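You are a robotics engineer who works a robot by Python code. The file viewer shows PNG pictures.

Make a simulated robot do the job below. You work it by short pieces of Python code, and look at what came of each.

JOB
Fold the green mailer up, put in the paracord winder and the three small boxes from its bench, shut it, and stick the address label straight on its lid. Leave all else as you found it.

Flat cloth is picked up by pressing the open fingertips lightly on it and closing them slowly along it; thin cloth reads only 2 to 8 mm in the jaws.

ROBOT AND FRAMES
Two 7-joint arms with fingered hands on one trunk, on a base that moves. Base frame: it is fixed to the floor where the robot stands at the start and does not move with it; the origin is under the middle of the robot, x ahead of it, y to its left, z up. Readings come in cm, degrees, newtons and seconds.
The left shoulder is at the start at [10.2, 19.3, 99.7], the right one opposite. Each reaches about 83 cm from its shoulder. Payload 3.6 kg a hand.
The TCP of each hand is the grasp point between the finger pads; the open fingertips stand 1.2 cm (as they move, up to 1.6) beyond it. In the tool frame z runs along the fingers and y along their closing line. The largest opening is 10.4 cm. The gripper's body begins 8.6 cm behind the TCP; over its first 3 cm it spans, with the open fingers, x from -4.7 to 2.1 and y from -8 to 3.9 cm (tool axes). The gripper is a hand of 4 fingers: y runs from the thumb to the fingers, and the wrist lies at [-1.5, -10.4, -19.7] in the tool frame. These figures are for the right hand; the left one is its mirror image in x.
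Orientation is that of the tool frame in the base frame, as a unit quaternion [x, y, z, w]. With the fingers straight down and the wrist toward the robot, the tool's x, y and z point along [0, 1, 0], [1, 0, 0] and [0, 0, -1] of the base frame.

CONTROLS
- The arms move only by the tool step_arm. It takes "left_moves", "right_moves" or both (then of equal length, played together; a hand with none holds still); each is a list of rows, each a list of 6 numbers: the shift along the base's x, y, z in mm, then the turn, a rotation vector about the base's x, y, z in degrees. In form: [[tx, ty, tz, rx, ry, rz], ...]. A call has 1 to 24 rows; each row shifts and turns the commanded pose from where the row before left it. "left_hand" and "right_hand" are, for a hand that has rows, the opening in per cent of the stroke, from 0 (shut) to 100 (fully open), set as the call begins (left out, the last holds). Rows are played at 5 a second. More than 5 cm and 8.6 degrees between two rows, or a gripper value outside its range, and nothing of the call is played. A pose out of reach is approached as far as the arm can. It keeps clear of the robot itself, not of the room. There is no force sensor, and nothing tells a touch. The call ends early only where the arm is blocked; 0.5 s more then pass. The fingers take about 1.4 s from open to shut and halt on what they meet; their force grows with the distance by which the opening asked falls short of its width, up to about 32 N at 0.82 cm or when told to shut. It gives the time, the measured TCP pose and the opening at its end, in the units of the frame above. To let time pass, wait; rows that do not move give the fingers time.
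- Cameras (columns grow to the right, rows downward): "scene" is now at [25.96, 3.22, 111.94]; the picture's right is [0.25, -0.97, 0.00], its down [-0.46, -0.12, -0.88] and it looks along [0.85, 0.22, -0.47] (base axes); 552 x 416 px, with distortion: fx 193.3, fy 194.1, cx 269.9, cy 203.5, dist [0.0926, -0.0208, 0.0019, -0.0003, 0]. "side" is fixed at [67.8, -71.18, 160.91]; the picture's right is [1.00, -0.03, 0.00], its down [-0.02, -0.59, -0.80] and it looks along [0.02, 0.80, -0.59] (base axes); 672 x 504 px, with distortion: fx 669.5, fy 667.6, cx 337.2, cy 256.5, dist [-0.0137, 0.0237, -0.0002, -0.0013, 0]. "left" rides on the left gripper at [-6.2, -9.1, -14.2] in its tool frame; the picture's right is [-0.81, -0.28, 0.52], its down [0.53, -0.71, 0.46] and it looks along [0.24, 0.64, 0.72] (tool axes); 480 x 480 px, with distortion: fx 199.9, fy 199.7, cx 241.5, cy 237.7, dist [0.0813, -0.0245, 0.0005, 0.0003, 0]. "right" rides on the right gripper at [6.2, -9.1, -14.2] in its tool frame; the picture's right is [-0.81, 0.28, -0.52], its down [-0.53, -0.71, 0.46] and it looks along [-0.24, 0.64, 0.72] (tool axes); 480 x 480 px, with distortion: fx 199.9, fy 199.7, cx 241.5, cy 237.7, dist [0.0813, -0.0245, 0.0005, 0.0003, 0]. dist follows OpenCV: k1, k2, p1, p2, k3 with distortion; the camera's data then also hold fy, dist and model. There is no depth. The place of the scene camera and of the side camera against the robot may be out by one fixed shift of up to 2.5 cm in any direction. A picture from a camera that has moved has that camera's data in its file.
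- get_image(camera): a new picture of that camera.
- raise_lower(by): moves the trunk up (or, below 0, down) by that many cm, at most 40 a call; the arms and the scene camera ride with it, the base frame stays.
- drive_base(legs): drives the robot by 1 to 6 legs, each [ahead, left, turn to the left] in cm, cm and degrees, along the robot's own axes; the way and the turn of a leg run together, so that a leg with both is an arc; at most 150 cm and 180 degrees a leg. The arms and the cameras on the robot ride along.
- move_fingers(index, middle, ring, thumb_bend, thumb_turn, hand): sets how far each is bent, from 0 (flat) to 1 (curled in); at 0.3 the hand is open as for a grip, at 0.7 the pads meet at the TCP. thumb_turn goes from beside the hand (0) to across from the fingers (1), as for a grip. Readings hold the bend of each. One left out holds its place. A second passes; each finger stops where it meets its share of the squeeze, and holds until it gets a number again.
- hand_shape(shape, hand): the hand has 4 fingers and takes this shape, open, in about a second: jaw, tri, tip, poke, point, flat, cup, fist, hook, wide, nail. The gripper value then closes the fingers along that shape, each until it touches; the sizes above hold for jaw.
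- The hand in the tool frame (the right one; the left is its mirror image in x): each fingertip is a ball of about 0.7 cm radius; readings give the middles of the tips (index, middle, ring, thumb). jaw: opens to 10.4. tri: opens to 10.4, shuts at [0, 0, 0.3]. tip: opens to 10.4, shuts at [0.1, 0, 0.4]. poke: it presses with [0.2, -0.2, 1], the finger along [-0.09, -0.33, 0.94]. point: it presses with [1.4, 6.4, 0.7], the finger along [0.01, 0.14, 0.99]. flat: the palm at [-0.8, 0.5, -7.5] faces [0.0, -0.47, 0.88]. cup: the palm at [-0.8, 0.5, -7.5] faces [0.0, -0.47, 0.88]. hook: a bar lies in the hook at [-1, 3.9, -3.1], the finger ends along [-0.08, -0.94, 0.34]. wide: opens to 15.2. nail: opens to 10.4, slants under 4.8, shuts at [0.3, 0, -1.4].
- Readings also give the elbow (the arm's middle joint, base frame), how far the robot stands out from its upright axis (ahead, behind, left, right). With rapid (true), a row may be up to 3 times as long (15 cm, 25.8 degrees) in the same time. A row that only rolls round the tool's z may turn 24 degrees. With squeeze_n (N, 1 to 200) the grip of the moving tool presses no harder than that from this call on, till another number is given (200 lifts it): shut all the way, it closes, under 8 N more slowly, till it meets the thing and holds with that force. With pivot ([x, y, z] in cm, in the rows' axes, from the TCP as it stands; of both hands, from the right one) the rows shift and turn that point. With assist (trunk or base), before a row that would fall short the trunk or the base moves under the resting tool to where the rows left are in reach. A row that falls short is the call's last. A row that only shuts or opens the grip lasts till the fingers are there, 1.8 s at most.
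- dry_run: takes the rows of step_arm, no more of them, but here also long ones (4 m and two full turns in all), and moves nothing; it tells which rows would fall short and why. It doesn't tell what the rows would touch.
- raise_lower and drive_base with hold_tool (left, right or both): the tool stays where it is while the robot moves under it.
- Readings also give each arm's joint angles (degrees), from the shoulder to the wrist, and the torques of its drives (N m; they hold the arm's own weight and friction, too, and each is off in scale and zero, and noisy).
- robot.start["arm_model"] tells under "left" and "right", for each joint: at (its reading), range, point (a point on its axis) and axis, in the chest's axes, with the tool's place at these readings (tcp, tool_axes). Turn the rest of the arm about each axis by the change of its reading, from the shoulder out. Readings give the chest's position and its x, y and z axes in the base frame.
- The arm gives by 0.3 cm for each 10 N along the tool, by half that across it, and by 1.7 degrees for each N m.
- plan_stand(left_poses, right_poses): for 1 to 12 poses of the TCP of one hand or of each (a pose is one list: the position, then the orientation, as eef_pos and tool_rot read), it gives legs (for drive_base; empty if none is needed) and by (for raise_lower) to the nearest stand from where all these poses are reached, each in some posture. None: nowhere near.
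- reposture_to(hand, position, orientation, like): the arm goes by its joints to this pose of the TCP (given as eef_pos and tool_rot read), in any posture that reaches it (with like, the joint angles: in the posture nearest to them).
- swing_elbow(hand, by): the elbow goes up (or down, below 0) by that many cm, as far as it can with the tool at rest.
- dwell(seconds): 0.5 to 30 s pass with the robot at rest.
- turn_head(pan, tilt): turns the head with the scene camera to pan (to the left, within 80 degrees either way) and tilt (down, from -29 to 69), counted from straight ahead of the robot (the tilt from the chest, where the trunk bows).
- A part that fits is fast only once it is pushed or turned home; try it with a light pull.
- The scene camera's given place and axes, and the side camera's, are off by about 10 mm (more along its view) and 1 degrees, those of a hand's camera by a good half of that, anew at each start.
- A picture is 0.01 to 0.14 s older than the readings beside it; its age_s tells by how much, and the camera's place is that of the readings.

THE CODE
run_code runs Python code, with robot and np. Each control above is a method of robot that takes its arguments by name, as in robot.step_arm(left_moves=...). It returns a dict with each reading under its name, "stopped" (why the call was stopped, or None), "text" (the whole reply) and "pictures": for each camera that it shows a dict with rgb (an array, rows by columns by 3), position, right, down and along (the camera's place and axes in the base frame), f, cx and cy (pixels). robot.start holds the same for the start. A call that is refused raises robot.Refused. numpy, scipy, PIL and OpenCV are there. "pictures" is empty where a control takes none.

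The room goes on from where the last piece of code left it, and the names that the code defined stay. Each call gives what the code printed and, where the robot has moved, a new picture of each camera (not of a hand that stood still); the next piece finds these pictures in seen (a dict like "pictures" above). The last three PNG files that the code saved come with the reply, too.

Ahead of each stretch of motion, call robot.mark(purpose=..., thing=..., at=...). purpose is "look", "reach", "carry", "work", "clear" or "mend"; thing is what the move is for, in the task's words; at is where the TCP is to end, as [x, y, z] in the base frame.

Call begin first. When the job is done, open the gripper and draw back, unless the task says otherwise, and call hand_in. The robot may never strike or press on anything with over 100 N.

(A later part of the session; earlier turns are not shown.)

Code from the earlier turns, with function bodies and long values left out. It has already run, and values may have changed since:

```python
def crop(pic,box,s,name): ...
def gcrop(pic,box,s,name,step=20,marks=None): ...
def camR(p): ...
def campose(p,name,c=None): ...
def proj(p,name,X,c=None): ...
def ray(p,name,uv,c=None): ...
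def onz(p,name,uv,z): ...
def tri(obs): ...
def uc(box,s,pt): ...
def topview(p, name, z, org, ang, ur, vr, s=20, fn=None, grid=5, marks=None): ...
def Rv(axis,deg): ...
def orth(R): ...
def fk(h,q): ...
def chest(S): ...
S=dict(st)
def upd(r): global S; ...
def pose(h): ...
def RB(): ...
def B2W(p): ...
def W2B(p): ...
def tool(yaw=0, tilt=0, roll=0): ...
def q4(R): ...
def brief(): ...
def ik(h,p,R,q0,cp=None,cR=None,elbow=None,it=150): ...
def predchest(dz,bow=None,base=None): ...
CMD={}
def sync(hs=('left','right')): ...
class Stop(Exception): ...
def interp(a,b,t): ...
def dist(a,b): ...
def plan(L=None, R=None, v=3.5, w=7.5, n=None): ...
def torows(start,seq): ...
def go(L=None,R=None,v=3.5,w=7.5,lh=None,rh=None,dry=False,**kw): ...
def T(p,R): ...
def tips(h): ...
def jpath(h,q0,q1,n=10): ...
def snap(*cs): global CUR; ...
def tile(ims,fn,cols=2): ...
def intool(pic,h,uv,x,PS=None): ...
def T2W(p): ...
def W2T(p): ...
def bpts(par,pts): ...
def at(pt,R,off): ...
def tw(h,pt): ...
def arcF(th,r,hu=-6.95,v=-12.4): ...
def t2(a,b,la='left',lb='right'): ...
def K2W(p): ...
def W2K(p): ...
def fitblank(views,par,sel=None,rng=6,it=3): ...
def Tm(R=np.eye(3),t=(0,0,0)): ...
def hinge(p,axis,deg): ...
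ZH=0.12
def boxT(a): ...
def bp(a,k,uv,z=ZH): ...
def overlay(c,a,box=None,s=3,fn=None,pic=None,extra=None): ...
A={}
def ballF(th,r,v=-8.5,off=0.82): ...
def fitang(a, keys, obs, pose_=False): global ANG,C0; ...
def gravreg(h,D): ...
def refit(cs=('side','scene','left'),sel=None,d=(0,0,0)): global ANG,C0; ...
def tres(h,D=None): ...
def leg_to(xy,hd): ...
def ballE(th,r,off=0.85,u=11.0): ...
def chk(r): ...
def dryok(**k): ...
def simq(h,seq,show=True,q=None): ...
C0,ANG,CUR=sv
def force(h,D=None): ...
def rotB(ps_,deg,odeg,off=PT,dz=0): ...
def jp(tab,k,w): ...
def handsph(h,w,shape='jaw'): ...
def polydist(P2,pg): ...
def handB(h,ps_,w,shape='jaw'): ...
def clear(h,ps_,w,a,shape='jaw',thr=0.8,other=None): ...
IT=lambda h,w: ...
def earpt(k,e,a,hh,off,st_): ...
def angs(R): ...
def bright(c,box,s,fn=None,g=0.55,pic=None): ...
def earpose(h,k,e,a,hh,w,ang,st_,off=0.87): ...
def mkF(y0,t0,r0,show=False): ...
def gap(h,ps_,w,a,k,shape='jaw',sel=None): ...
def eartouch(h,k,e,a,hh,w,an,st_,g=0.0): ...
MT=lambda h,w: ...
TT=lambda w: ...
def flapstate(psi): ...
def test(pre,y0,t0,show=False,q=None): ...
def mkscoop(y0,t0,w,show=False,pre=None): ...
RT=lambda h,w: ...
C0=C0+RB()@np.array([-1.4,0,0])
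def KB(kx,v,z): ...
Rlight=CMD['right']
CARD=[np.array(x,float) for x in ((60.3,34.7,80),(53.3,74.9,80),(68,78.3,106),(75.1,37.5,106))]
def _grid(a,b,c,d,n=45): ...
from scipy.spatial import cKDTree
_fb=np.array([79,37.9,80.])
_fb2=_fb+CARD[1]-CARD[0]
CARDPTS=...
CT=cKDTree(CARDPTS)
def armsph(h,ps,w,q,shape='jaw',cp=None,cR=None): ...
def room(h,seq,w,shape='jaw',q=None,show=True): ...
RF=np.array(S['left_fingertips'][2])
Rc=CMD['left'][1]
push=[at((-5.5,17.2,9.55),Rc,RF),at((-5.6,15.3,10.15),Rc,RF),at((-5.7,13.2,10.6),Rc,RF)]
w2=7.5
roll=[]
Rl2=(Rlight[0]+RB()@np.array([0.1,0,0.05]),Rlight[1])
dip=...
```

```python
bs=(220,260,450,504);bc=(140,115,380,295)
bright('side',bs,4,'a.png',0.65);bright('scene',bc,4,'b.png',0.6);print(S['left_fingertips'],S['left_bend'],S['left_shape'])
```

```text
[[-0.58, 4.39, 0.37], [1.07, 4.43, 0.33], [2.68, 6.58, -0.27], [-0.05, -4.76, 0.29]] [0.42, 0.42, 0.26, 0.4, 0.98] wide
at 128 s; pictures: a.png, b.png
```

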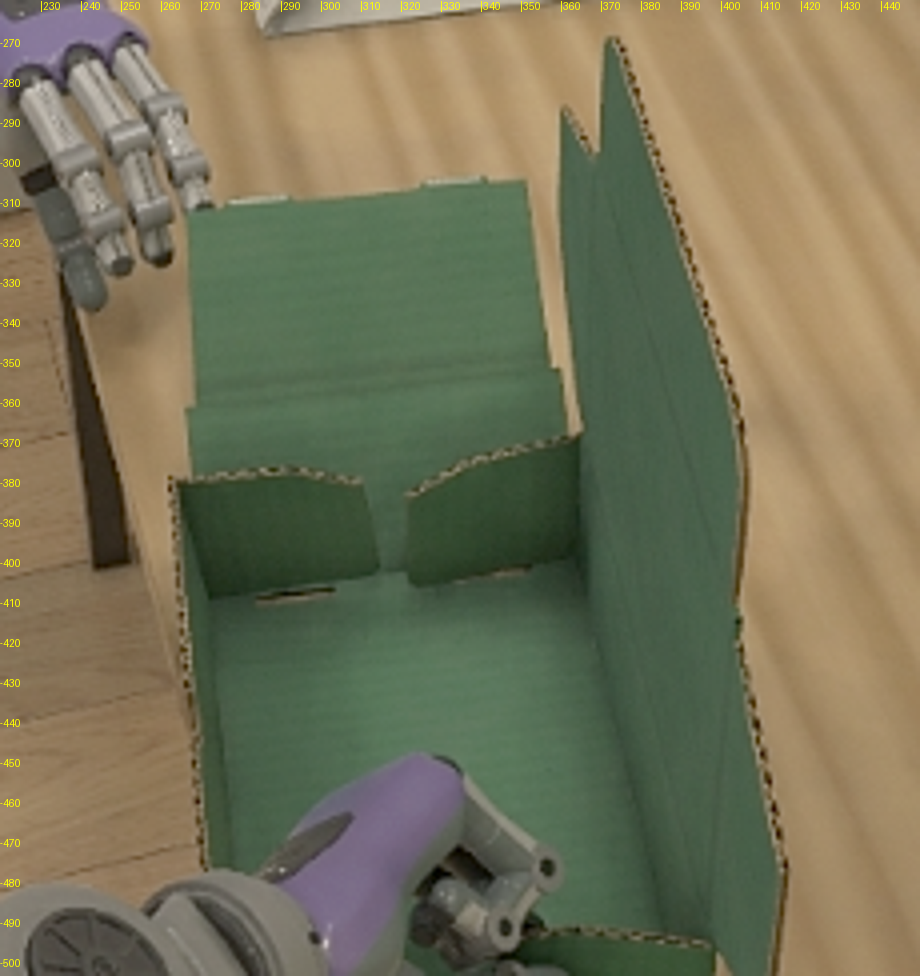

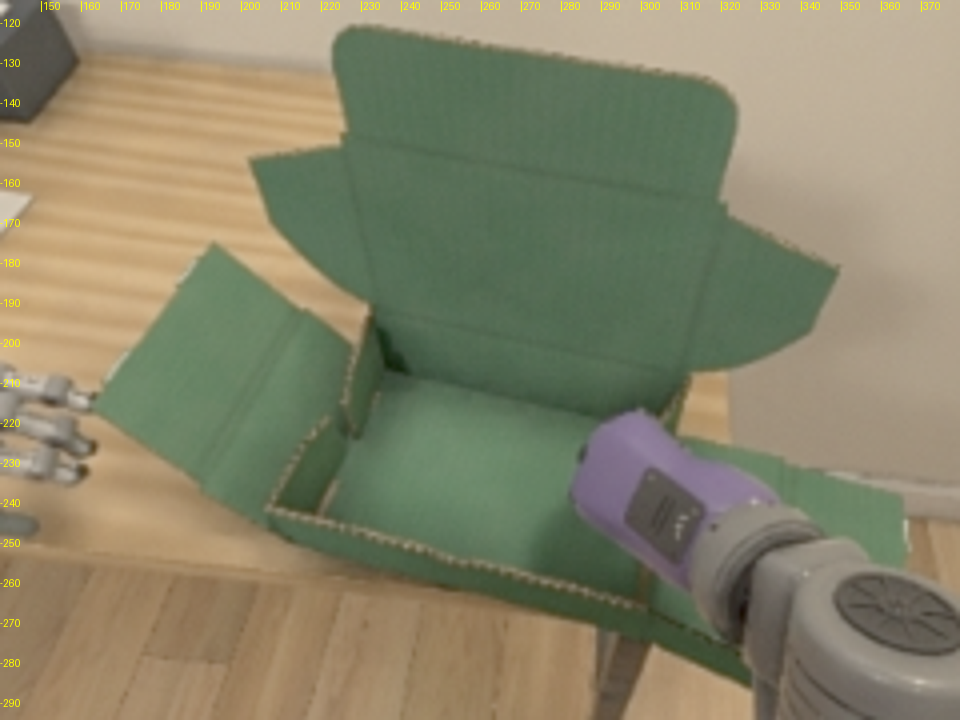

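```python
obs=[('side','iL',(6.8,26.55),uc(bs,4,(526,181))),('side','iL',(-6.8,26.55),uc(bs,4,(186,210))),('side','wL',(26.1,16.8),uc(bs,4,(563,106))),('side','oL',(7.4,18.85),uc(bs,4,(560,369))),('side','oL',(-7.4,18.85),uc(bs,4,(186,409))),
('side','eBL',(7.6,18.2),uc(bs,4,(409,587))),('side','eBL',(12.8,18.2),uc(bs,4,(407,496))),('side','eFL',(-12.8,18.2),uc(bs,4,(363,482))),('side','eFL',(-7.6,18.2),uc(bs,4,(380,573))),
('side','base',(-2.6,10.9),uc(bs,4,(335,590))),('side','base',(-5.1,10.9),uc(bs,4,(257,600))),('side','F',(-14.6,11.2),uc(bs,4,(172,481))),('side','B',(14.6,11.2),uc(bs,4,(583,434))),('side','wR',(26.1,-16.8),uc(bs,4,(785,866))),
('scene','iL',(6.8,26.55),uc(bc,4,(214,242))),('scene','iL',(-6.8,26.55),uc(bc,4,(92,408))),('scene','iR',(6.8,-26.55),uc(bc,4,(901,494))),
('scene','wL',(26.1,16.8),uc(bc,4,(248,159))),('scene','wR',(26.1,-16.8),uc(bc,4,(840,266))),('scene','F',(-14.6,11.2),uc(bc,4,(268,510))),('scene','eBL',(7.6,18.2),uc(bc,4,(357,437))),('scene','eFL',(-12.8,18.2),uc(bc,4,(335,418))),('scene','base',(-7.4,11.3),uc(bc,4,(292,540)))]
A['sL']=5
fitang(A,['B','lid','eBL','F','eFL','oL','iL'],obs,True);print(C0,ANG,W2K(C0))
print(tips('left').round(1));print(bp(A,'iL',[(6.8,26.55),(-6.8,26.55),(0,19.5)]).round(2),bp(A,'wL',[(21,16.8),(17.3,14.4)]).round(2));print(angs(CMD['left'][1]))
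```

```text
{'B': np.float64(90.1), 'lid': np.float64(-0.0), 'eBL': np.float64(95.4), 'F': np.float64(82.5), 'eFL': np.float64(95.2), 'oL': np.float64(41.6), 'iL': np.float64(8.9)} [ 67.93 -11.92   7.14] res [-0.1 -0.9 -0.2  0.4  0.3 -1.1 -0.8 -0.8  0.4 -0.8 -0.3 -0.1 -0.4 -0.3 -0.2  0.3  0.8  0.1 -1.4  0.5  2.1 -0.1 -0.8 -1.2  0.4 -1.4  0.1  0.9  0.2  0.3  0.2
  0.3 -0.1 -0.2  0.7 -0.   0.1  1.   0.2 -0.6  0.5  1.7 -0.5 -0.4  2.5  0.8]
[ 67.93 -11.92  79.95] 7.14341637558905 [ 7.4  15.59  0.05]
[[ -9.7  21.9   9.1]
 [ -8.1  22.4   9.1]
 [ -6.3  22.1  11.2]
 [-11.1  27.7   2.1]]
[[ 6.8  21.44 11.28]
 [-6.8  21.44 11.28]
 [ 0.   17.44  5.47]] [[ 7.38 16.8  13.72]
 [ 7.38 14.4  10.02]]
[-70.7  50.    0. ]
at 128 s; pictures: none, as the robot has not moved
```

```python
w2=6.4
def rollpose(h,psi,th,yaw,t,w,s=4.3,u=-0.2):
    sd='L' if h=='left' else 'R';sg=1 if h=='left' else -1
    b=dict(A,**{'o'+sd:th,'s'+sd:(psi-th)/2,'i'+sd:(psi-th)/2});R=tool(yaw,t,0)
    for off in np.arange(4,0.5,-0.05):
        ps=at(bp(b,'i'+sd,(u,sg*(19.5+s)),ZH-off)[0],R,MT(h,w))
        if gap(h,ps,w,b,'i'+sd,sel=('idx','mid','ring'))<=0: break
    return ps,b
shift=[at((-7.2,23.0,8.4),tool(-71,50,0),MT('left',w2)),at((-1.5,22.3,8.4),tool(-73,50,0),MT('left',w2))]
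for ps in plan(L=shift,v=2)['left']: print(clear('left',ps,w2,A,'jaw',1.2))
roll=[]
for psi,th,yaw,t in ((65,48,-75,51),(85,63,-78,53),(105,74,-81,55),(125,83,-84,54),(145,89,-87,49)):
    ps,b=rollpose('left',psi,th,yaw,t,w2);roll.append(ps)
    print(psi,'mid',W2B(ps[0]+ps[1]@MT('left',w2)).round(1),'th',W2B(ps[0]+ps[1]@TT(w2)).round(1),clear('left',ps,w2,b,'jaw',0.8))
_=room('left',shift+roll,w2);dryok(L=shift+roll)
```

```text
idx/iL:1.0 idxtip/iL:1.1
idx/iL:0.8 idxtip/iL:0.9
65 mid [-0.2 19.7  9.5] th [-2.6 24.3  3.4] idxtip/iL:-0.0 idx/iL:0.0 midtip/iL:0.4 mid/iL:0.4
85 mid [-0.2 16.6 11.5] th [-2.3 21.2  5.2] idxtip/iL:-0.0 midtip/iL:0.4 idx/iL:0.6
105 mid [-0.2 13.5 12.3] th [-2.  17.9  5.9] idxtip/iL:-0.0 midtip/iL:0.3
125 mid [-0.2 10.6 12.1] th [-1.8 15.2  5.8] idxtip/iL:-0.0 midtip/iL:0.1 ringtip/iL:0.6
145 mid [-0.2  8.3 11.3] th [-1.6 13.6  5.4] idxtip/iL:-0.0 midtip/iL:0.1 ringtip/iL:0.4
0 [  44.   51.  -23.   59.  142.  -96. -109.] err 0.0 card wrist 11.3 table thtip 1.7
1 [  61.   42.  -29.   42.  135. -102. -109.] err 0.0 card wrist 5.7 table thtip 1.7
2 [  61.   40.  -29.   46.  136. -100. -106.] err 0.0 card wrist 4.9 table thtip 2.7
3 [  59.   40.  -29.   55.  137.  -97. -102.] err 0.0 card wrist 5.8 table thtip 4.5
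4 [  58.   39.  -30.   59.  138.  -96. -100.] err 0.0 card wrist 7.1 table thtip 5.1
5 [ 58.  37. -31.  62. 137. -94. -99.] err 0.0 card wrist 8.9 table thtip 5.1
6 [ 59.  37. -34.  66. 132. -92. -97.] err 0.0 card wrist 10.8 table thtip 4.6
dry 9 every row is in reach
left fingertips at the last pose, as now bent (base frame): [[65.0, -4.4, 91.5], [66.7, -4.1, 91.5], [68.4, -4.7, 93.5], [64.5, 1.7, 84.6]]
at 128 s; pictures: scene, side
```

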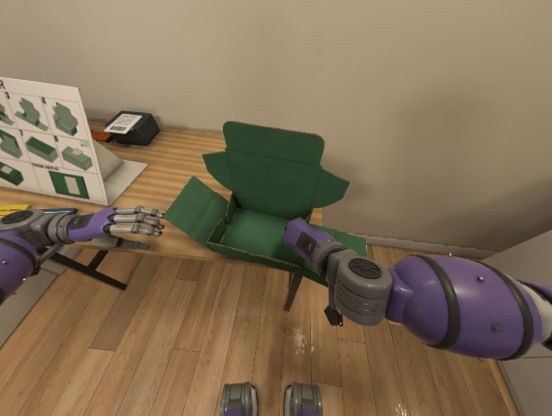

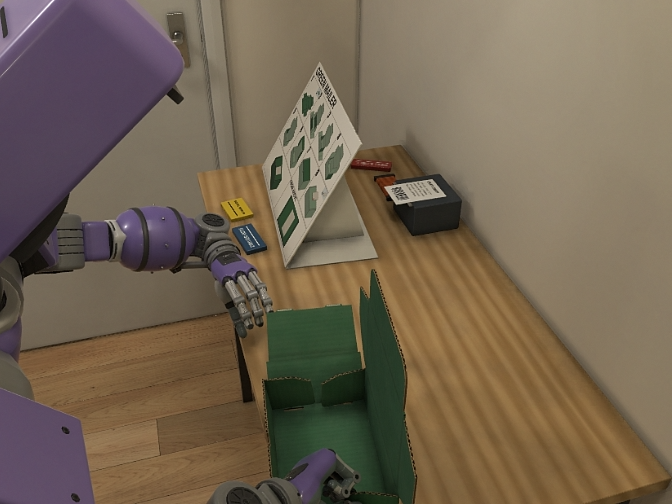

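```python
robot.mark(purpose="work",thing="left side and inner wall of the mailer",at=[float(x) for x in roll[-1][0]])
try:
    r=go(L=shift+roll,v=[1.5,3,3,3,3,3,3],w=7,lh=42)
except Stop as e: print('STOP',e)
snap();brief();print(tips('left').round(2),S['left_fingertips']);print(force('left'),force('right'))
A.update(oL=89,sL=28,iL=28)
overlay('side',A,(180,260,480,504),3.2,'a.png')
overlay('scene',A,(130,110,410,310),3.4,'b.png')
overlay('left',A,(60,60,360,360),3,'c.png')
```

```text
t 130.5 stop None robot [28.42, -30.06, 22.5] chest [32.65, -28.47, 120.31] bow 23.8
left B [-1.77 11.06  8.46] w 6.56 wide q [58.3, 35.7, -32.1, 65.3, 131.0, -93.2, -96.5] elbow [-29.23  27.73  18.7 ]
right B [ 2.12 -9.96  4.13] w 0.0 tip q [63.9, 49.2, -85.2, 132.1, -16.0, -63.6, 23.4] elbow [-11.04 -47.41  21.97]
[[-2.23  7.96 11.21]
 [-0.54  8.42 11.16]
 [ 1.07  8.55 11.45]
 [-1.89 13.42  5.25]] [[-0.62, 4.09, 0.55], [1.09, 3.81, 0.3], [2.7, 4.0, 0.07], [0.01, -3.98, 0.29]]
[ 0.  -4.1  1. ] [-1.1  1.2 -3.3]
at 131 s; pictures: scene, left, side, a.png, b.png, c.png
```

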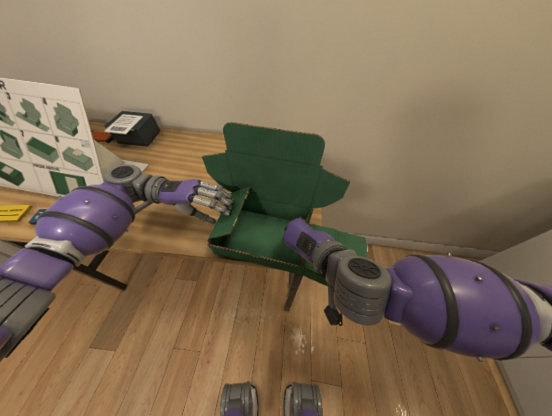

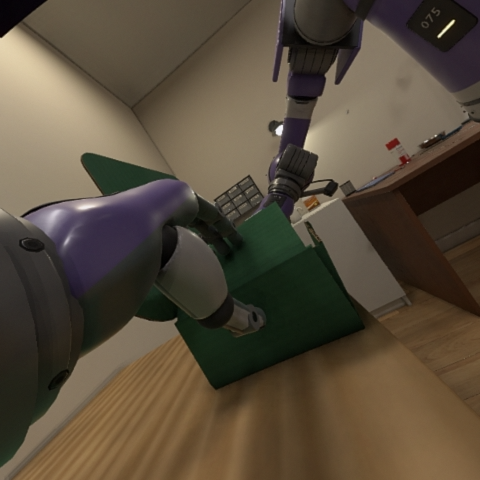

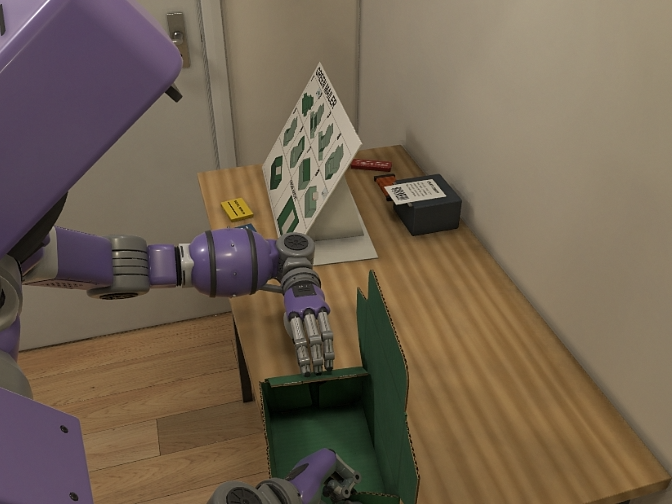

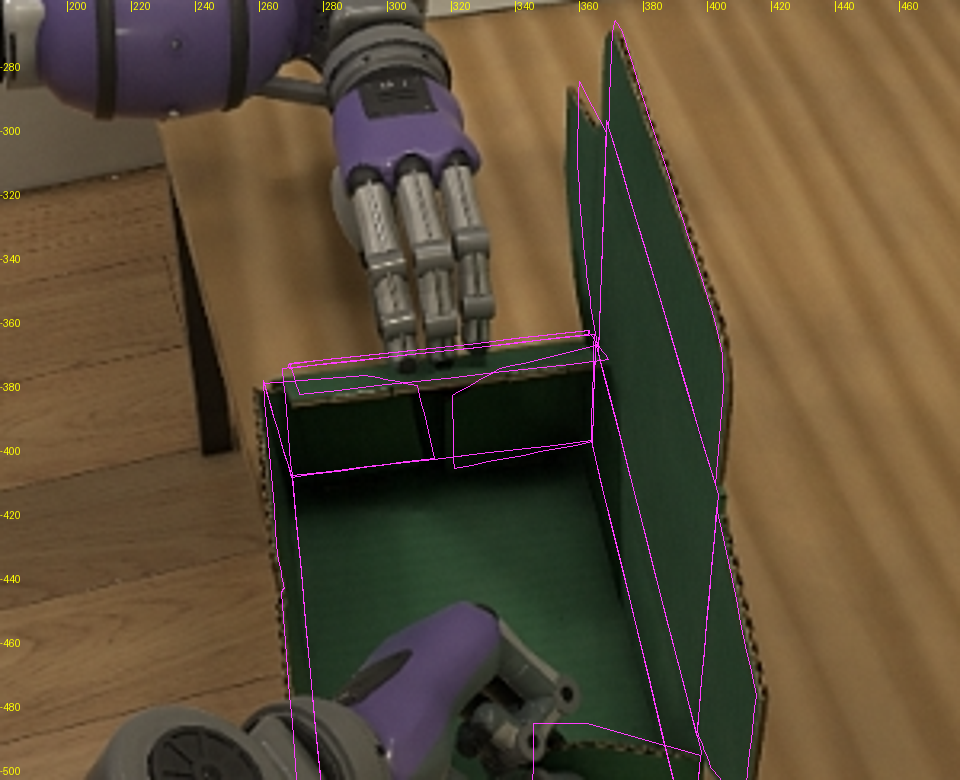

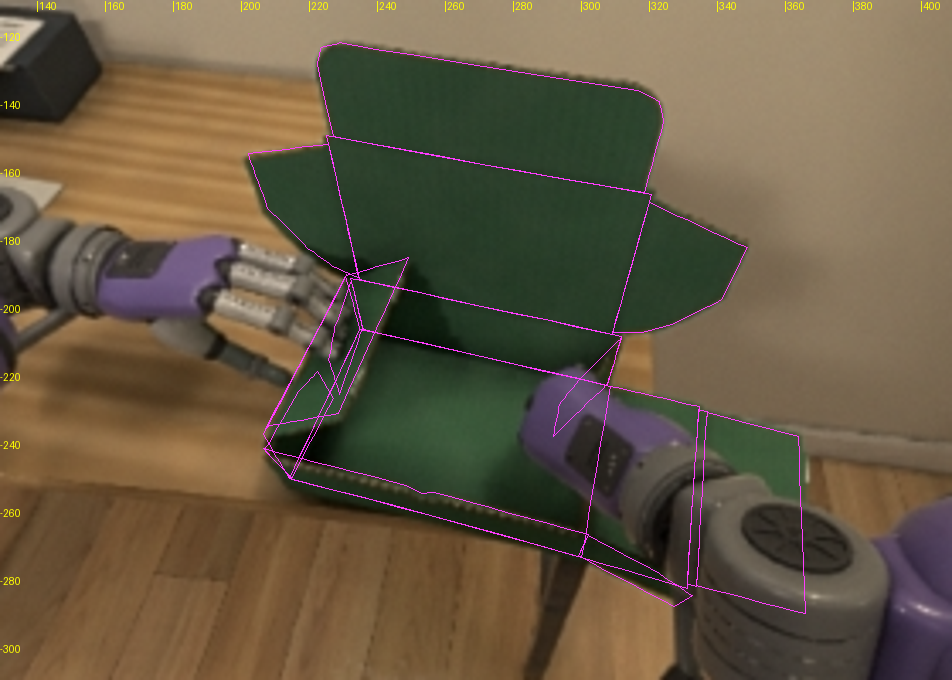

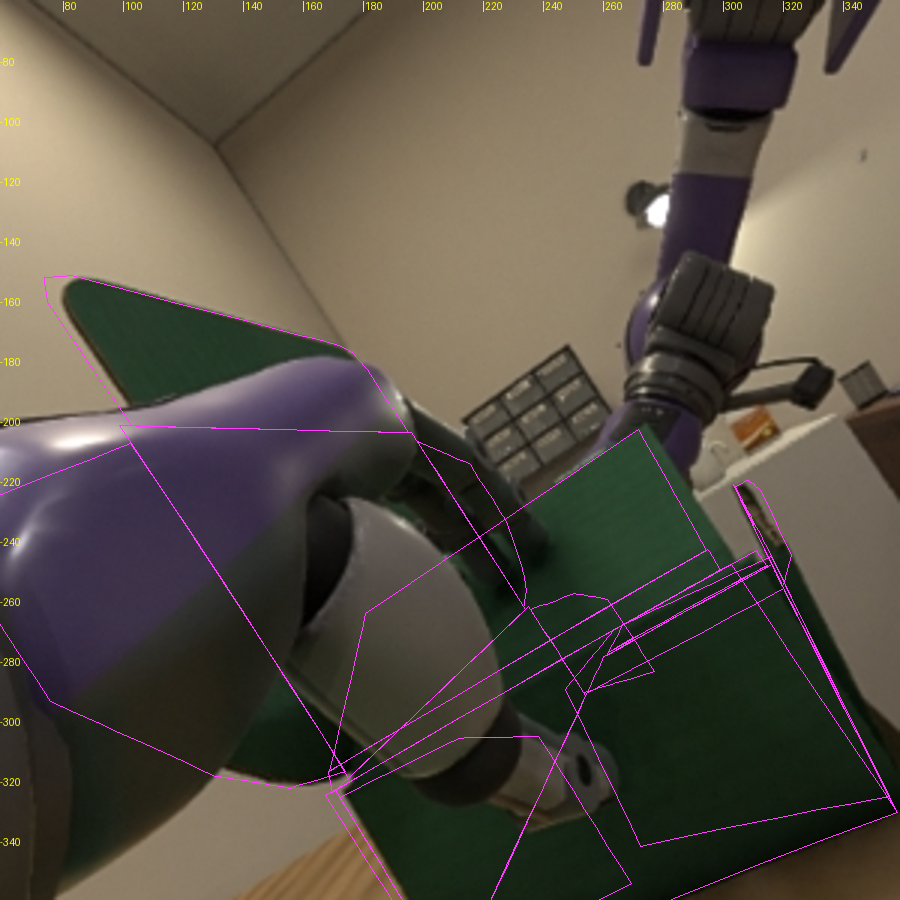

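```python
bs=(240,260,450,504);bc=(170,115,380,295);bl=(150,170,390,410)
bright('side',bs,4,'a.png',0.55);bright('scene',bc,4.5,'b.png',0.55);bright('left',bl,4,'c.png',0.5)
```

```text
at 131 s; pictures: a.png, b.png, c.png
```

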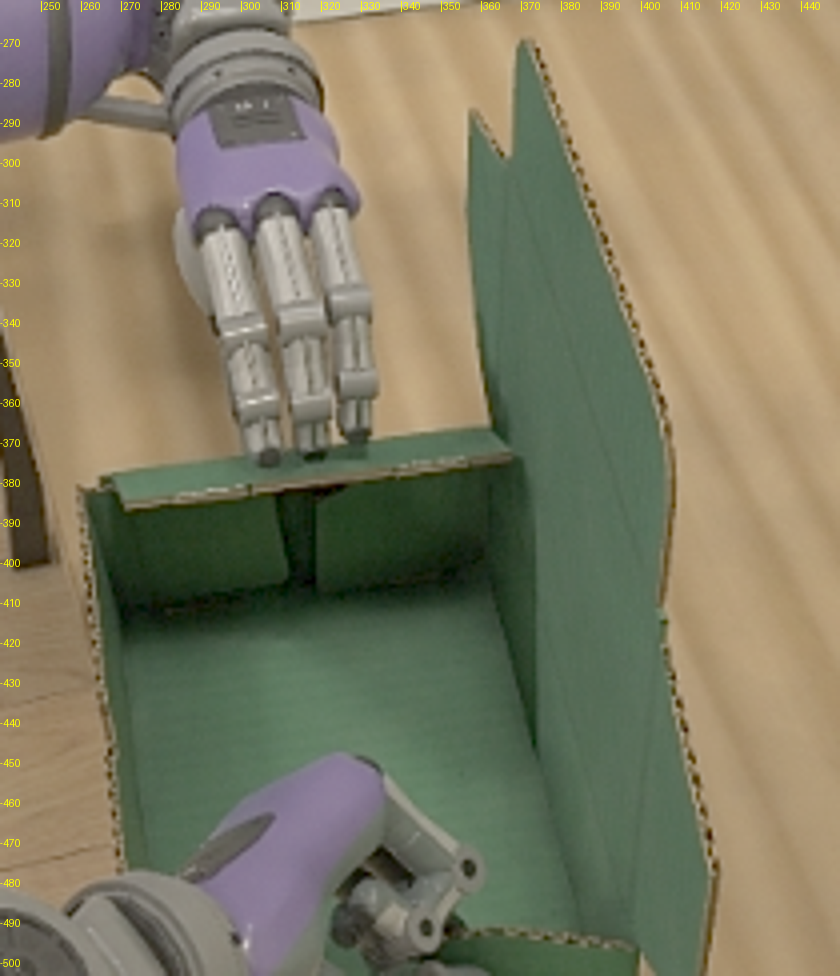

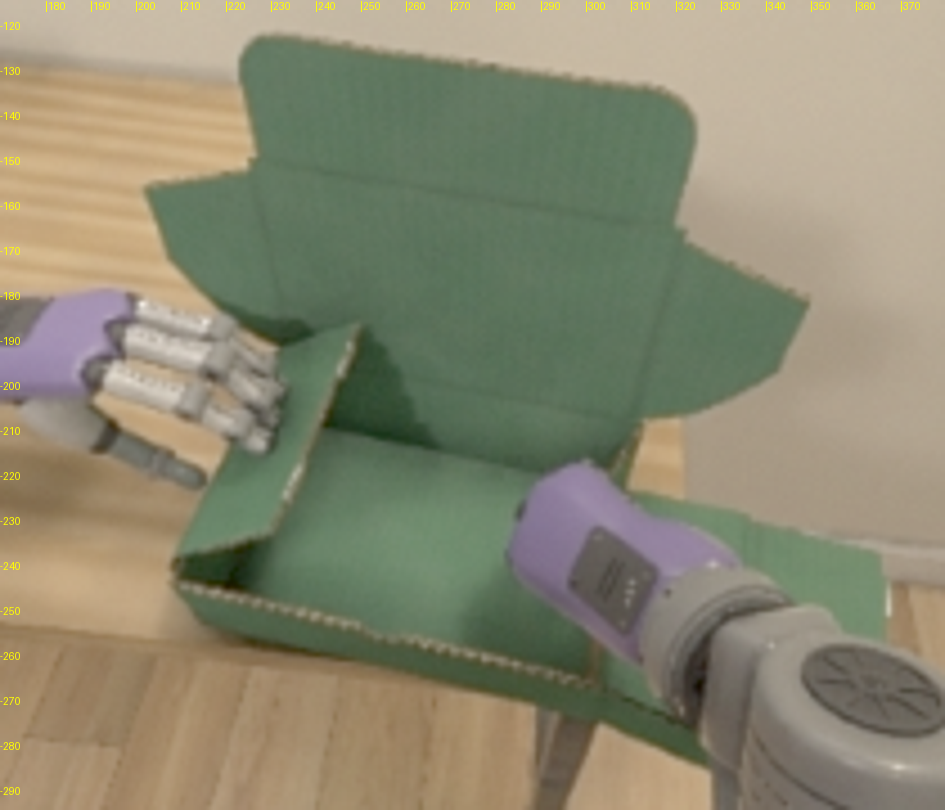

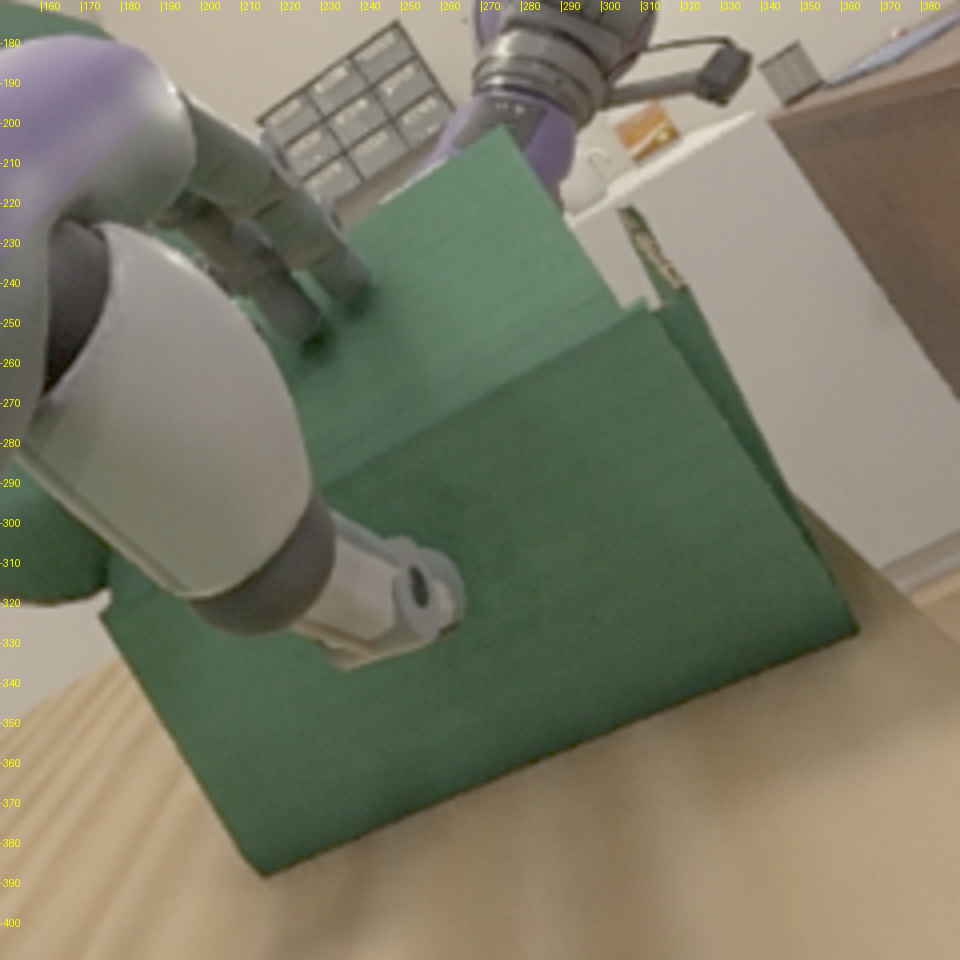

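```python
obs=[('side','iL',(6.8,26.55),uc(bs,4,(513,458))),('side','iL',(-6.8,26.55),uc(bs,4,(125,506))),('side','wL',(26.1,16.8),uc(bs,4,(471,110))),
('side','eBL',(7.6,18.2),uc(bs,4,(317,592))),('side','eFL',(-7.6,18.2),uc(bs,4,(288,582))),('side','F',(-14.6,11.2),uc(bs,4,(81,488))),('side','wR',(26.1,-16.8),uc(bs,4,(716,868))),
('scene','iL',(6.8,26.55),uc(bc,4.5,(359,324))),('scene','iL',(-6.8,26.55),uc(bc,4.5,(274,533))),('scene','iR',(6.8,-26.55),uc(bc,4.5,(880,550))),
('scene','wL',(26.1,16.8),uc(bc,4.5,(143,188))),('scene','wR',(26.1,-16.8),uc(bc,4.5,(810,299))),('scene','F',(-14.6,11.2),uc(bc,4.5,(178,585))),
('left','base',(-7.4,11.55),uc(bl,4,(860,631))),('left','base',(7.4,11.55),uc(bl,4,(265,876))),('left','oL',(-7.4,18.85),uc(bl,4,(645,303))),('left','oL',(7.4,18.85),uc(bl,4,(100,617))),('left','iL',(-6.8,26.55),uc(bl,4,(501,124)))]
fitang(A,['B','eBL','F','eFL','oL','iL'],obs,True);print(C0,ANG,W2K(C0))
print(tips('left').round(1),angs(CMD['left'][1]),W2B(CMD['left'][0]+CMD['left'][1]@TT(w2)))
for th_v,th_z,t in ((12.45,5.3,42),(12.35,5.1,33),(12.3,5.0,24),(12.3,4.9,15),(12.3,4.8,6),(12.3,4.6,0)):
    ps=at((-1.3,th_v,th_z),tool(-90,t,0),TT(w2));m=W2B(ps[0]+ps[1]@MT('left',w2));d=m[1:]-[10.85,7.5]
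    psi=np.degrees(np.arctan2(d[1],d[0]))%360+np.degrees(np.arcsin(0.85/np.linalg.norm(d)));b=dict(A,oL=90,sL=(psi-90)/2,iL=(psi-90)/2)
    print(t,m.round(1),'psi',round(psi),'s',np.linalg.norm(d).round(1),clear('left',ps,w2,b,'jaw',0.6))
```

```text
{'B': np.float64(89.6), 'eBL': np.float64(95.8), 'F': np.float64(83.5), 'eFL': np.float64(95.3), 'oL': np.float64(89.2), 'iL': np.float64(28.2)} [ 67.69 -12.18   8.46] res [-0.6 -0.9 -0.3 -0.3  0.1 -1.5 -0.4  0.1  0.8 -0.1 -0.5 -0.7 -0.1  0.4  0.3  0.2 -0.2  0.3 -0.5  0.1  0.5 -0.2  0.   0.5 -1.2 -1.  -0.1 -2.4 -2.2 -0.3 -1.5
 -2.3 -1.9 -1.7  1.3  0.3]
[ 67.69 -12.18  79.95] 8.464868616297561 [ 7.09 15.4   0.05]
[[-1.8  8.2 11.2]
 [-0.1  8.6 11.2]
 [ 1.5  8.7 11.5]
 [-1.3 13.7  5.2]] [-88.3  49.    0. ] [-0.98 13.84  5.36]
42 [-0.2  6.4 10.5] psi 155 s 5.3 idxtip/iL:-0.6 midtip/iL:-0.6 ringtip/iL:-0.3 thtip/oL:0.1
33 [-0.2  5.6  9.3] psi 170 s 5.5 idxtip/iL:-0.5 midtip/iL:-0.5 ringtip/iL:-0.2 thtip/oL:-0.0
24 [-0.2  5.   8.1] psi 183 s 5.9 midtip/iL:-0.4 idxtip/iL:-0.4 ringtip/iL:-0.1 thtip/oL:-0.1
15 [-0.2  4.6  6.8] psi 194 s 6.3 idxtip/iL:-0.3 midtip/iL:-0.3 thtip/oL:-0.1 ringtip/iL:-0.0 thumb/sL:0.4 thumb/oL:0.4
6 [-0.2  4.4  5.5] psi 205 s 6.8 idxtip/iL:-0.2 midtip/iL:-0.2 thtip/oL:-0.1 thumb/sL:-0.0 thumb/oL:-0.0 ringtip/iL:0.1 thumb/iL:0.5
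0 [-0.2  4.4  4.4] psi 212 s 7.2 thumb/oL:-0.3 thumb/sL:-0.3 idxtip/iL:-0.1 midtip/iL:-0.1 thtip/oL:-0.1 thumb/iL:0.1 ringtip/iL:0.1 thbase/sL:0.5 thbase/iL:0.5 thtip/sL:0.6
at 131 s; pictures: none, as the robot has not moved
```

```python
def aboutthumb(h,v,z,t,w,u=-1.2,show=True,yaw=90):
    sg=1 if h=='left' else -1;sd='L' if h=='left' else 'R'
    ps=at((u,sg*v,z),tool(-sg*yaw,t,0),TT(w));m=W2B(ps[0]+ps[1]@MT(h,w));d=np.array([sg*m[1],m[2]])-[10.85,7.5]
    psi=np.degrees(np.arctan2(d[1],d[0]))%360+np.degrees(np.arcsin(0.9/np.linalg.norm(d)));b=dict(A,**{'o'+sd:90,'s'+sd:(psi-90)/2,'i'+sd:(psi-90)/2})
    if show: print(t,'tcp',W2B(ps[0]).round(1),'mid',m.round(1),'psi',round(psi),'s',np.linalg.norm(d).round(1),clear(h,ps,w,b,'jaw',0.6))
    return ps
B1=[aboutthumb('left',12.8,5.6,42,5.1),aboutthumb('left',12.5,5.2,34,5.1),aboutthumb('left',12.45,4.9,27,5.1),aboutthumb('left',12.45,4.6,21,5.1)]
B2=[aboutthumb('left',12.35,4.4,15,3.6),aboutthumb('left',12.35,4.1,9,3.6)]
_=room('left',B1+B2,5)
try:
    r=go(L=B1,v=2,w=8,lh=33.5)
except Stop as e: print('STOP',e)
snap();brief();print(tips('left').round(2),S['left_fingertips']);print(force('left'),force('right'))
A.update(oL=90,sL=52,iL=52)
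overlay('side',A,(180,260,480,504),3.2,'a.png')
overlay('scene',A,(130,110,410,310),3.4,'b.png')
overlay('left',A,(100,100,400,400),3,'c.png')
```

```text
42 tcp [-1.2 10.4  8. ] mid [-0.1  7.7 10. ] psi 155 s 4.0 idxtip/iL:-0.5 midtip/iL:-0.5 ringtip/iL:-0.2 thtip/oL:0.4
34 tcp [-1.2  9.8  7.3] mid [-0.1  6.8  8.8] psi 174 s 4.2 idxtip/iL:-0.4 midtip/iL:-0.4 ringtip/iL:-0.1 thtip/oL:0.1
27 tcp [-1.2  9.5  6.6] mid [-0.1  6.4  7.8] psi 188 s 4.5 idxtip/iL:-0.3 midtip/iL:-0.3 ringtip/iL:-0.0 thtip/oL:0.1
21 tcp [-1.2  9.3  6. ] mid [-0.1  6.1  6.8] psi 199 s 4.8 idxtip/iL:-0.2 midtip/iL:-0.2 ringtip/iL:0.0 thtip/oL:0.1
15 tcp [-1.2  9.9  5.3] mid [-0.1  7.3  5.6] psi 221 s 4.0 idxtip/iL:-0.1 midtip/iL:-0.1 thtip/oL:-0.0 ringtip/iL:0.1
9 tcp [-1.2  9.8  4.7] mid [-0.1  7.2  4.8] psi 229 s 4.5 midtip/iL:-0.1 idxtip/iL:-0.1 thtip/oL:-0.0 ringtip/iL:0.1
0 [ 59.  37. -34.  71. 126. -90. -93.] err 0.0 card wrist 12.8 table thtip 4.9
1 [ 60.  39. -37.  78. 120. -85. -89.] err 0.0 card wrist 14.9 table thtip 4.5
2 [ 61.  40. -39.  83. 114. -82. -84.] err 0.0 card wrist 16.9 table thtip 4.2
3 [ 62.  41. -41.  86. 109. -81. -80.] err 0.0 card wrist 18.6 table thtip 3.9
4 [ 64.  42. -44.  88. 104. -80. -77.] err 0.0 card wrist 19.8 table thtip 3.5
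5 [ 65.  42. -46.  91.  98. -79. -72.] err 0.0 card wrist 21.7 table thtip 3.3
t 131.9 stop None robot [28.42, -30.06, 22.5] chest [32.64, -28.47, 120.26] bow 23.8
left B [-1.32  9.33  6.13] w 4.86 wide q [63.0, 41.6, -42.7, 86.6, 109.6, -79.6, -80.0] elbow [-28.5   30.92  21.35]
right B [ 2.05 -9.95  4.15] w 0.0 tip q [63.9, 49.3, -85.1, 132.2, -16.0, -63.7, 23.4] elbow [-11.85 -46.93  21.97]
[[-1.9   6.32  6.89]
 [-0.16  6.22  6.91]
 [ 1.35  6.61  7.21]
 [-1.26 12.23  4.76]] [[-0.58, 3.08, 0.36], [1.16, 3.18, 0.38], [2.67, 2.92, -0.03], [0.06, -3.2, 0.24]]
[-0.2 -4.8 -1.7] [-1.3  2.  -3.4]
at 132 s; pictures: scene, left, side, a.png, b.png, c.png
```

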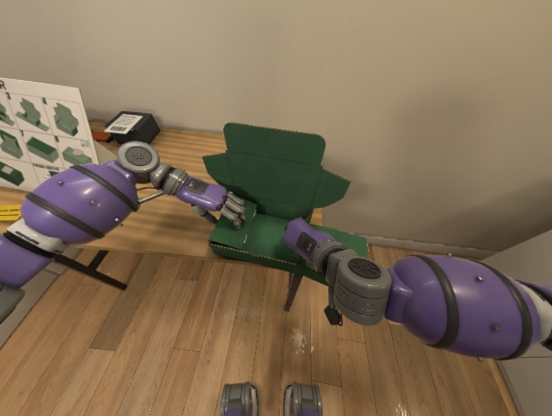

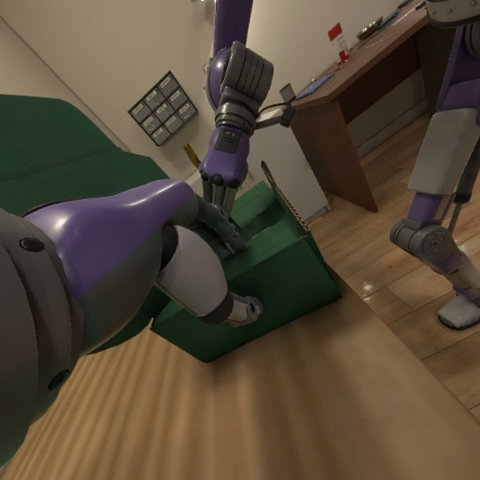

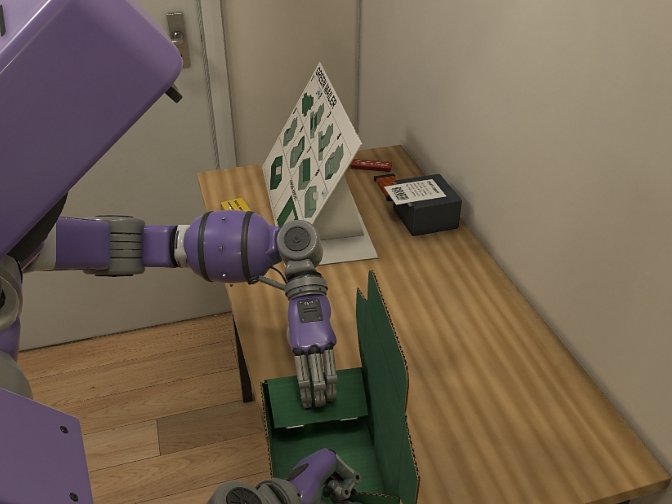

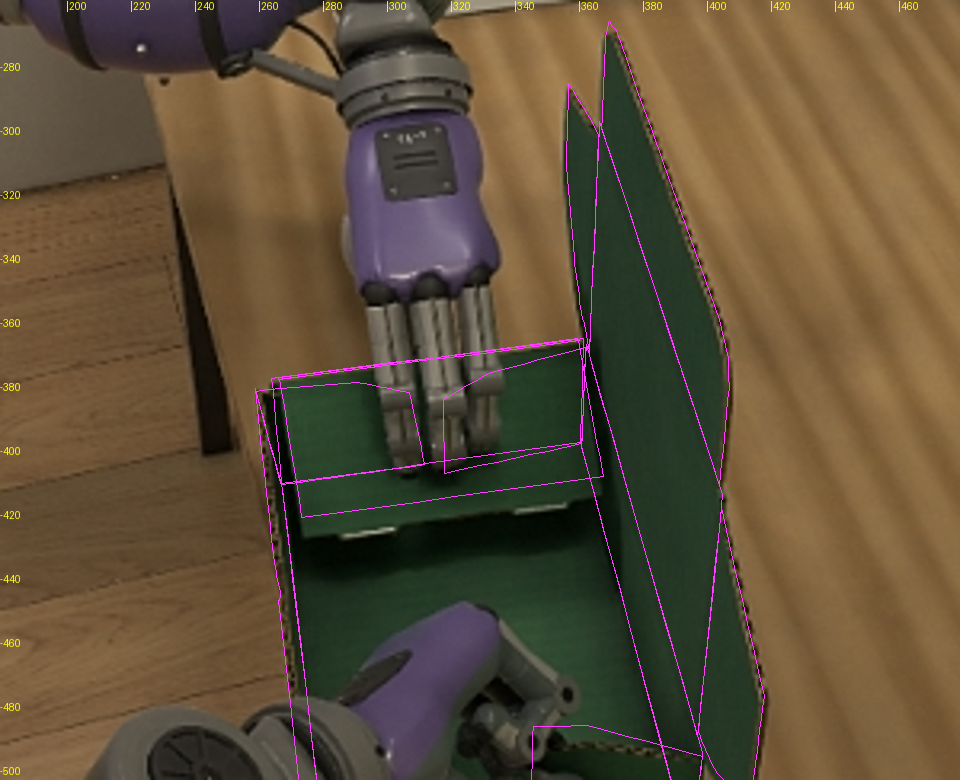

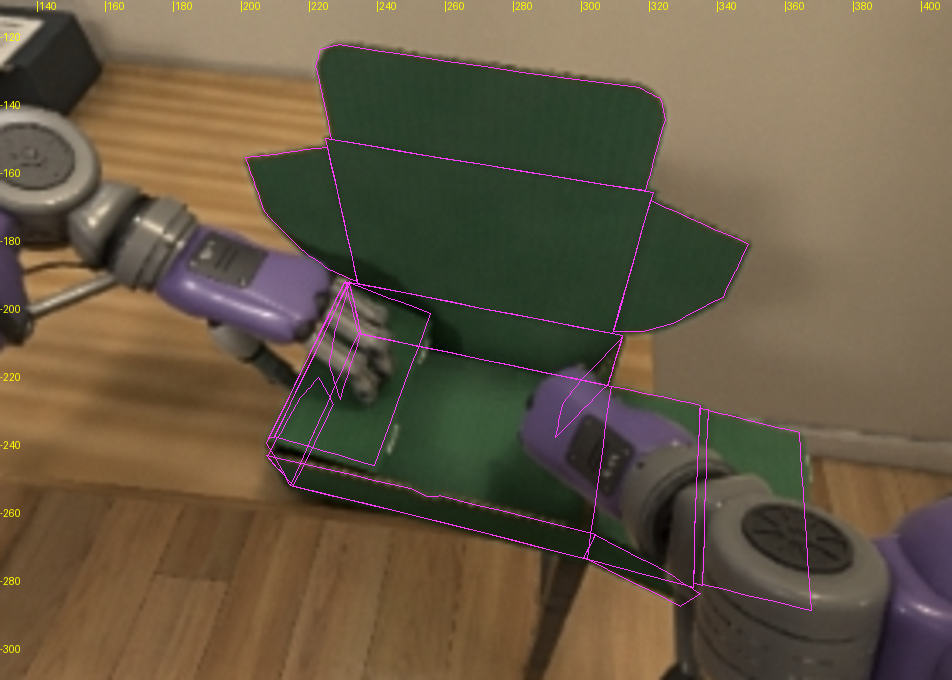

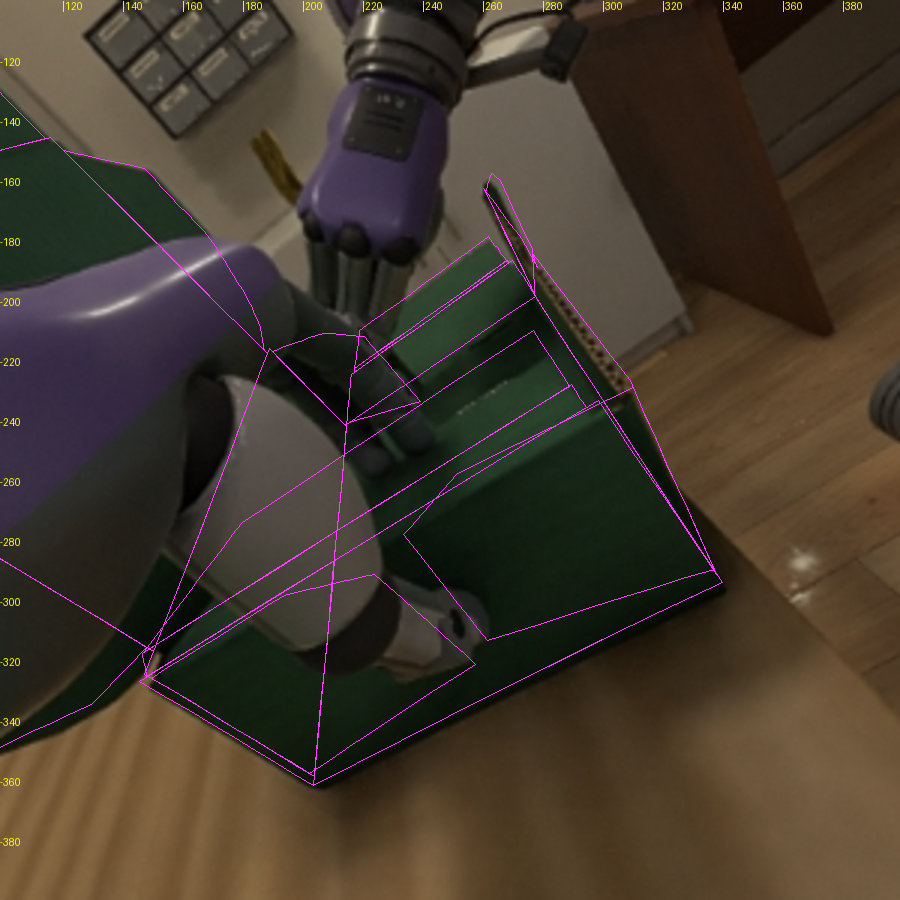

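```python
B2=[aboutthumb('left',12.4,4.4,14,3.5),aboutthumb('left',12.35,4.1,8,3.5),aboutthumb('left',12.35,3.8,3,3.5)]
try:
    r=go(L=B2,v=2,w=8,lh=23)
except Stop as e: print('STOP',e)
snap();brief();print(tips('left').round(2),S['left_fingertips']);print(force('left'),force('right'))
A.update(oL=90,sL=73,iL=73)
overlay('side',A,(180,260,480,504),3.2,'a.png')
overlay('scene',A,(130,110,410,310),3.4,'b.png')
overlay('left',A,(100,100,400,400),3,'c.png')
```

```text
14 tcp [-1.2  9.9  5.2] mid [-0.1  7.5  5.5] psi 224 s 4.0 idxtip/iL:-0.1 midtip/iL:-0.1 thtip/oL:0.0 ringtip/iL:0.1
8 tcp [-1.2  9.8  4.7] mid [-0.1  7.3  4.7] psi 230 s 4.5 idxtip/iL:-0.0 midtip/iL:-0.0 thtip/oL:-0.0 ringtip/iL:0.1
3 tcp [-1.2  9.8  4.2] mid [-0.1  7.3  3.9] psi 235 s 5.1 thtip/oL:-0.0 idxtip/iL:-0.0 midtip/iL:-0.0 ringtip/iL:0.2 thumb/sL:0.4 thumb/oL:0.4 thbase/sL:0.5 thbase/oL:0.5
t 133.0 stop None robot [28.41, -30.06, 22.5] chest [32.65, -28.39, 120.26] bow 23.9
left B [-1.24  9.82  4.19] w 3.8 wide q [68.7, 42.3, -51.4, 94.4, 93.8, -77.6, -67.4] elbow [-27.05  31.21  22.69]
right B [ 2.05 -9.95  4.14] w 0.0 tip q [63.9, 49.3, -85.1, 132.2, -16.0, -63.7, 23.4] elbow [-11.85 -46.93  21.97]
[[-1.81  7.31  4.08]
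 [-0.13  7.32  3.92]
 [ 1.44  7.52  4.31]
 [-1.23 12.27  3.76]] [[-0.58, 2.5, 0.24], [1.1, 2.48, 0.41], [2.67, 2.3, 0.02], [0.0, -2.47, 0.3]]
[-0.2 -1.7  0.3] [-2.   1.1 -2.5]
at 133 s; pictures: scene, left, side, a.png, b.png, c.png
```

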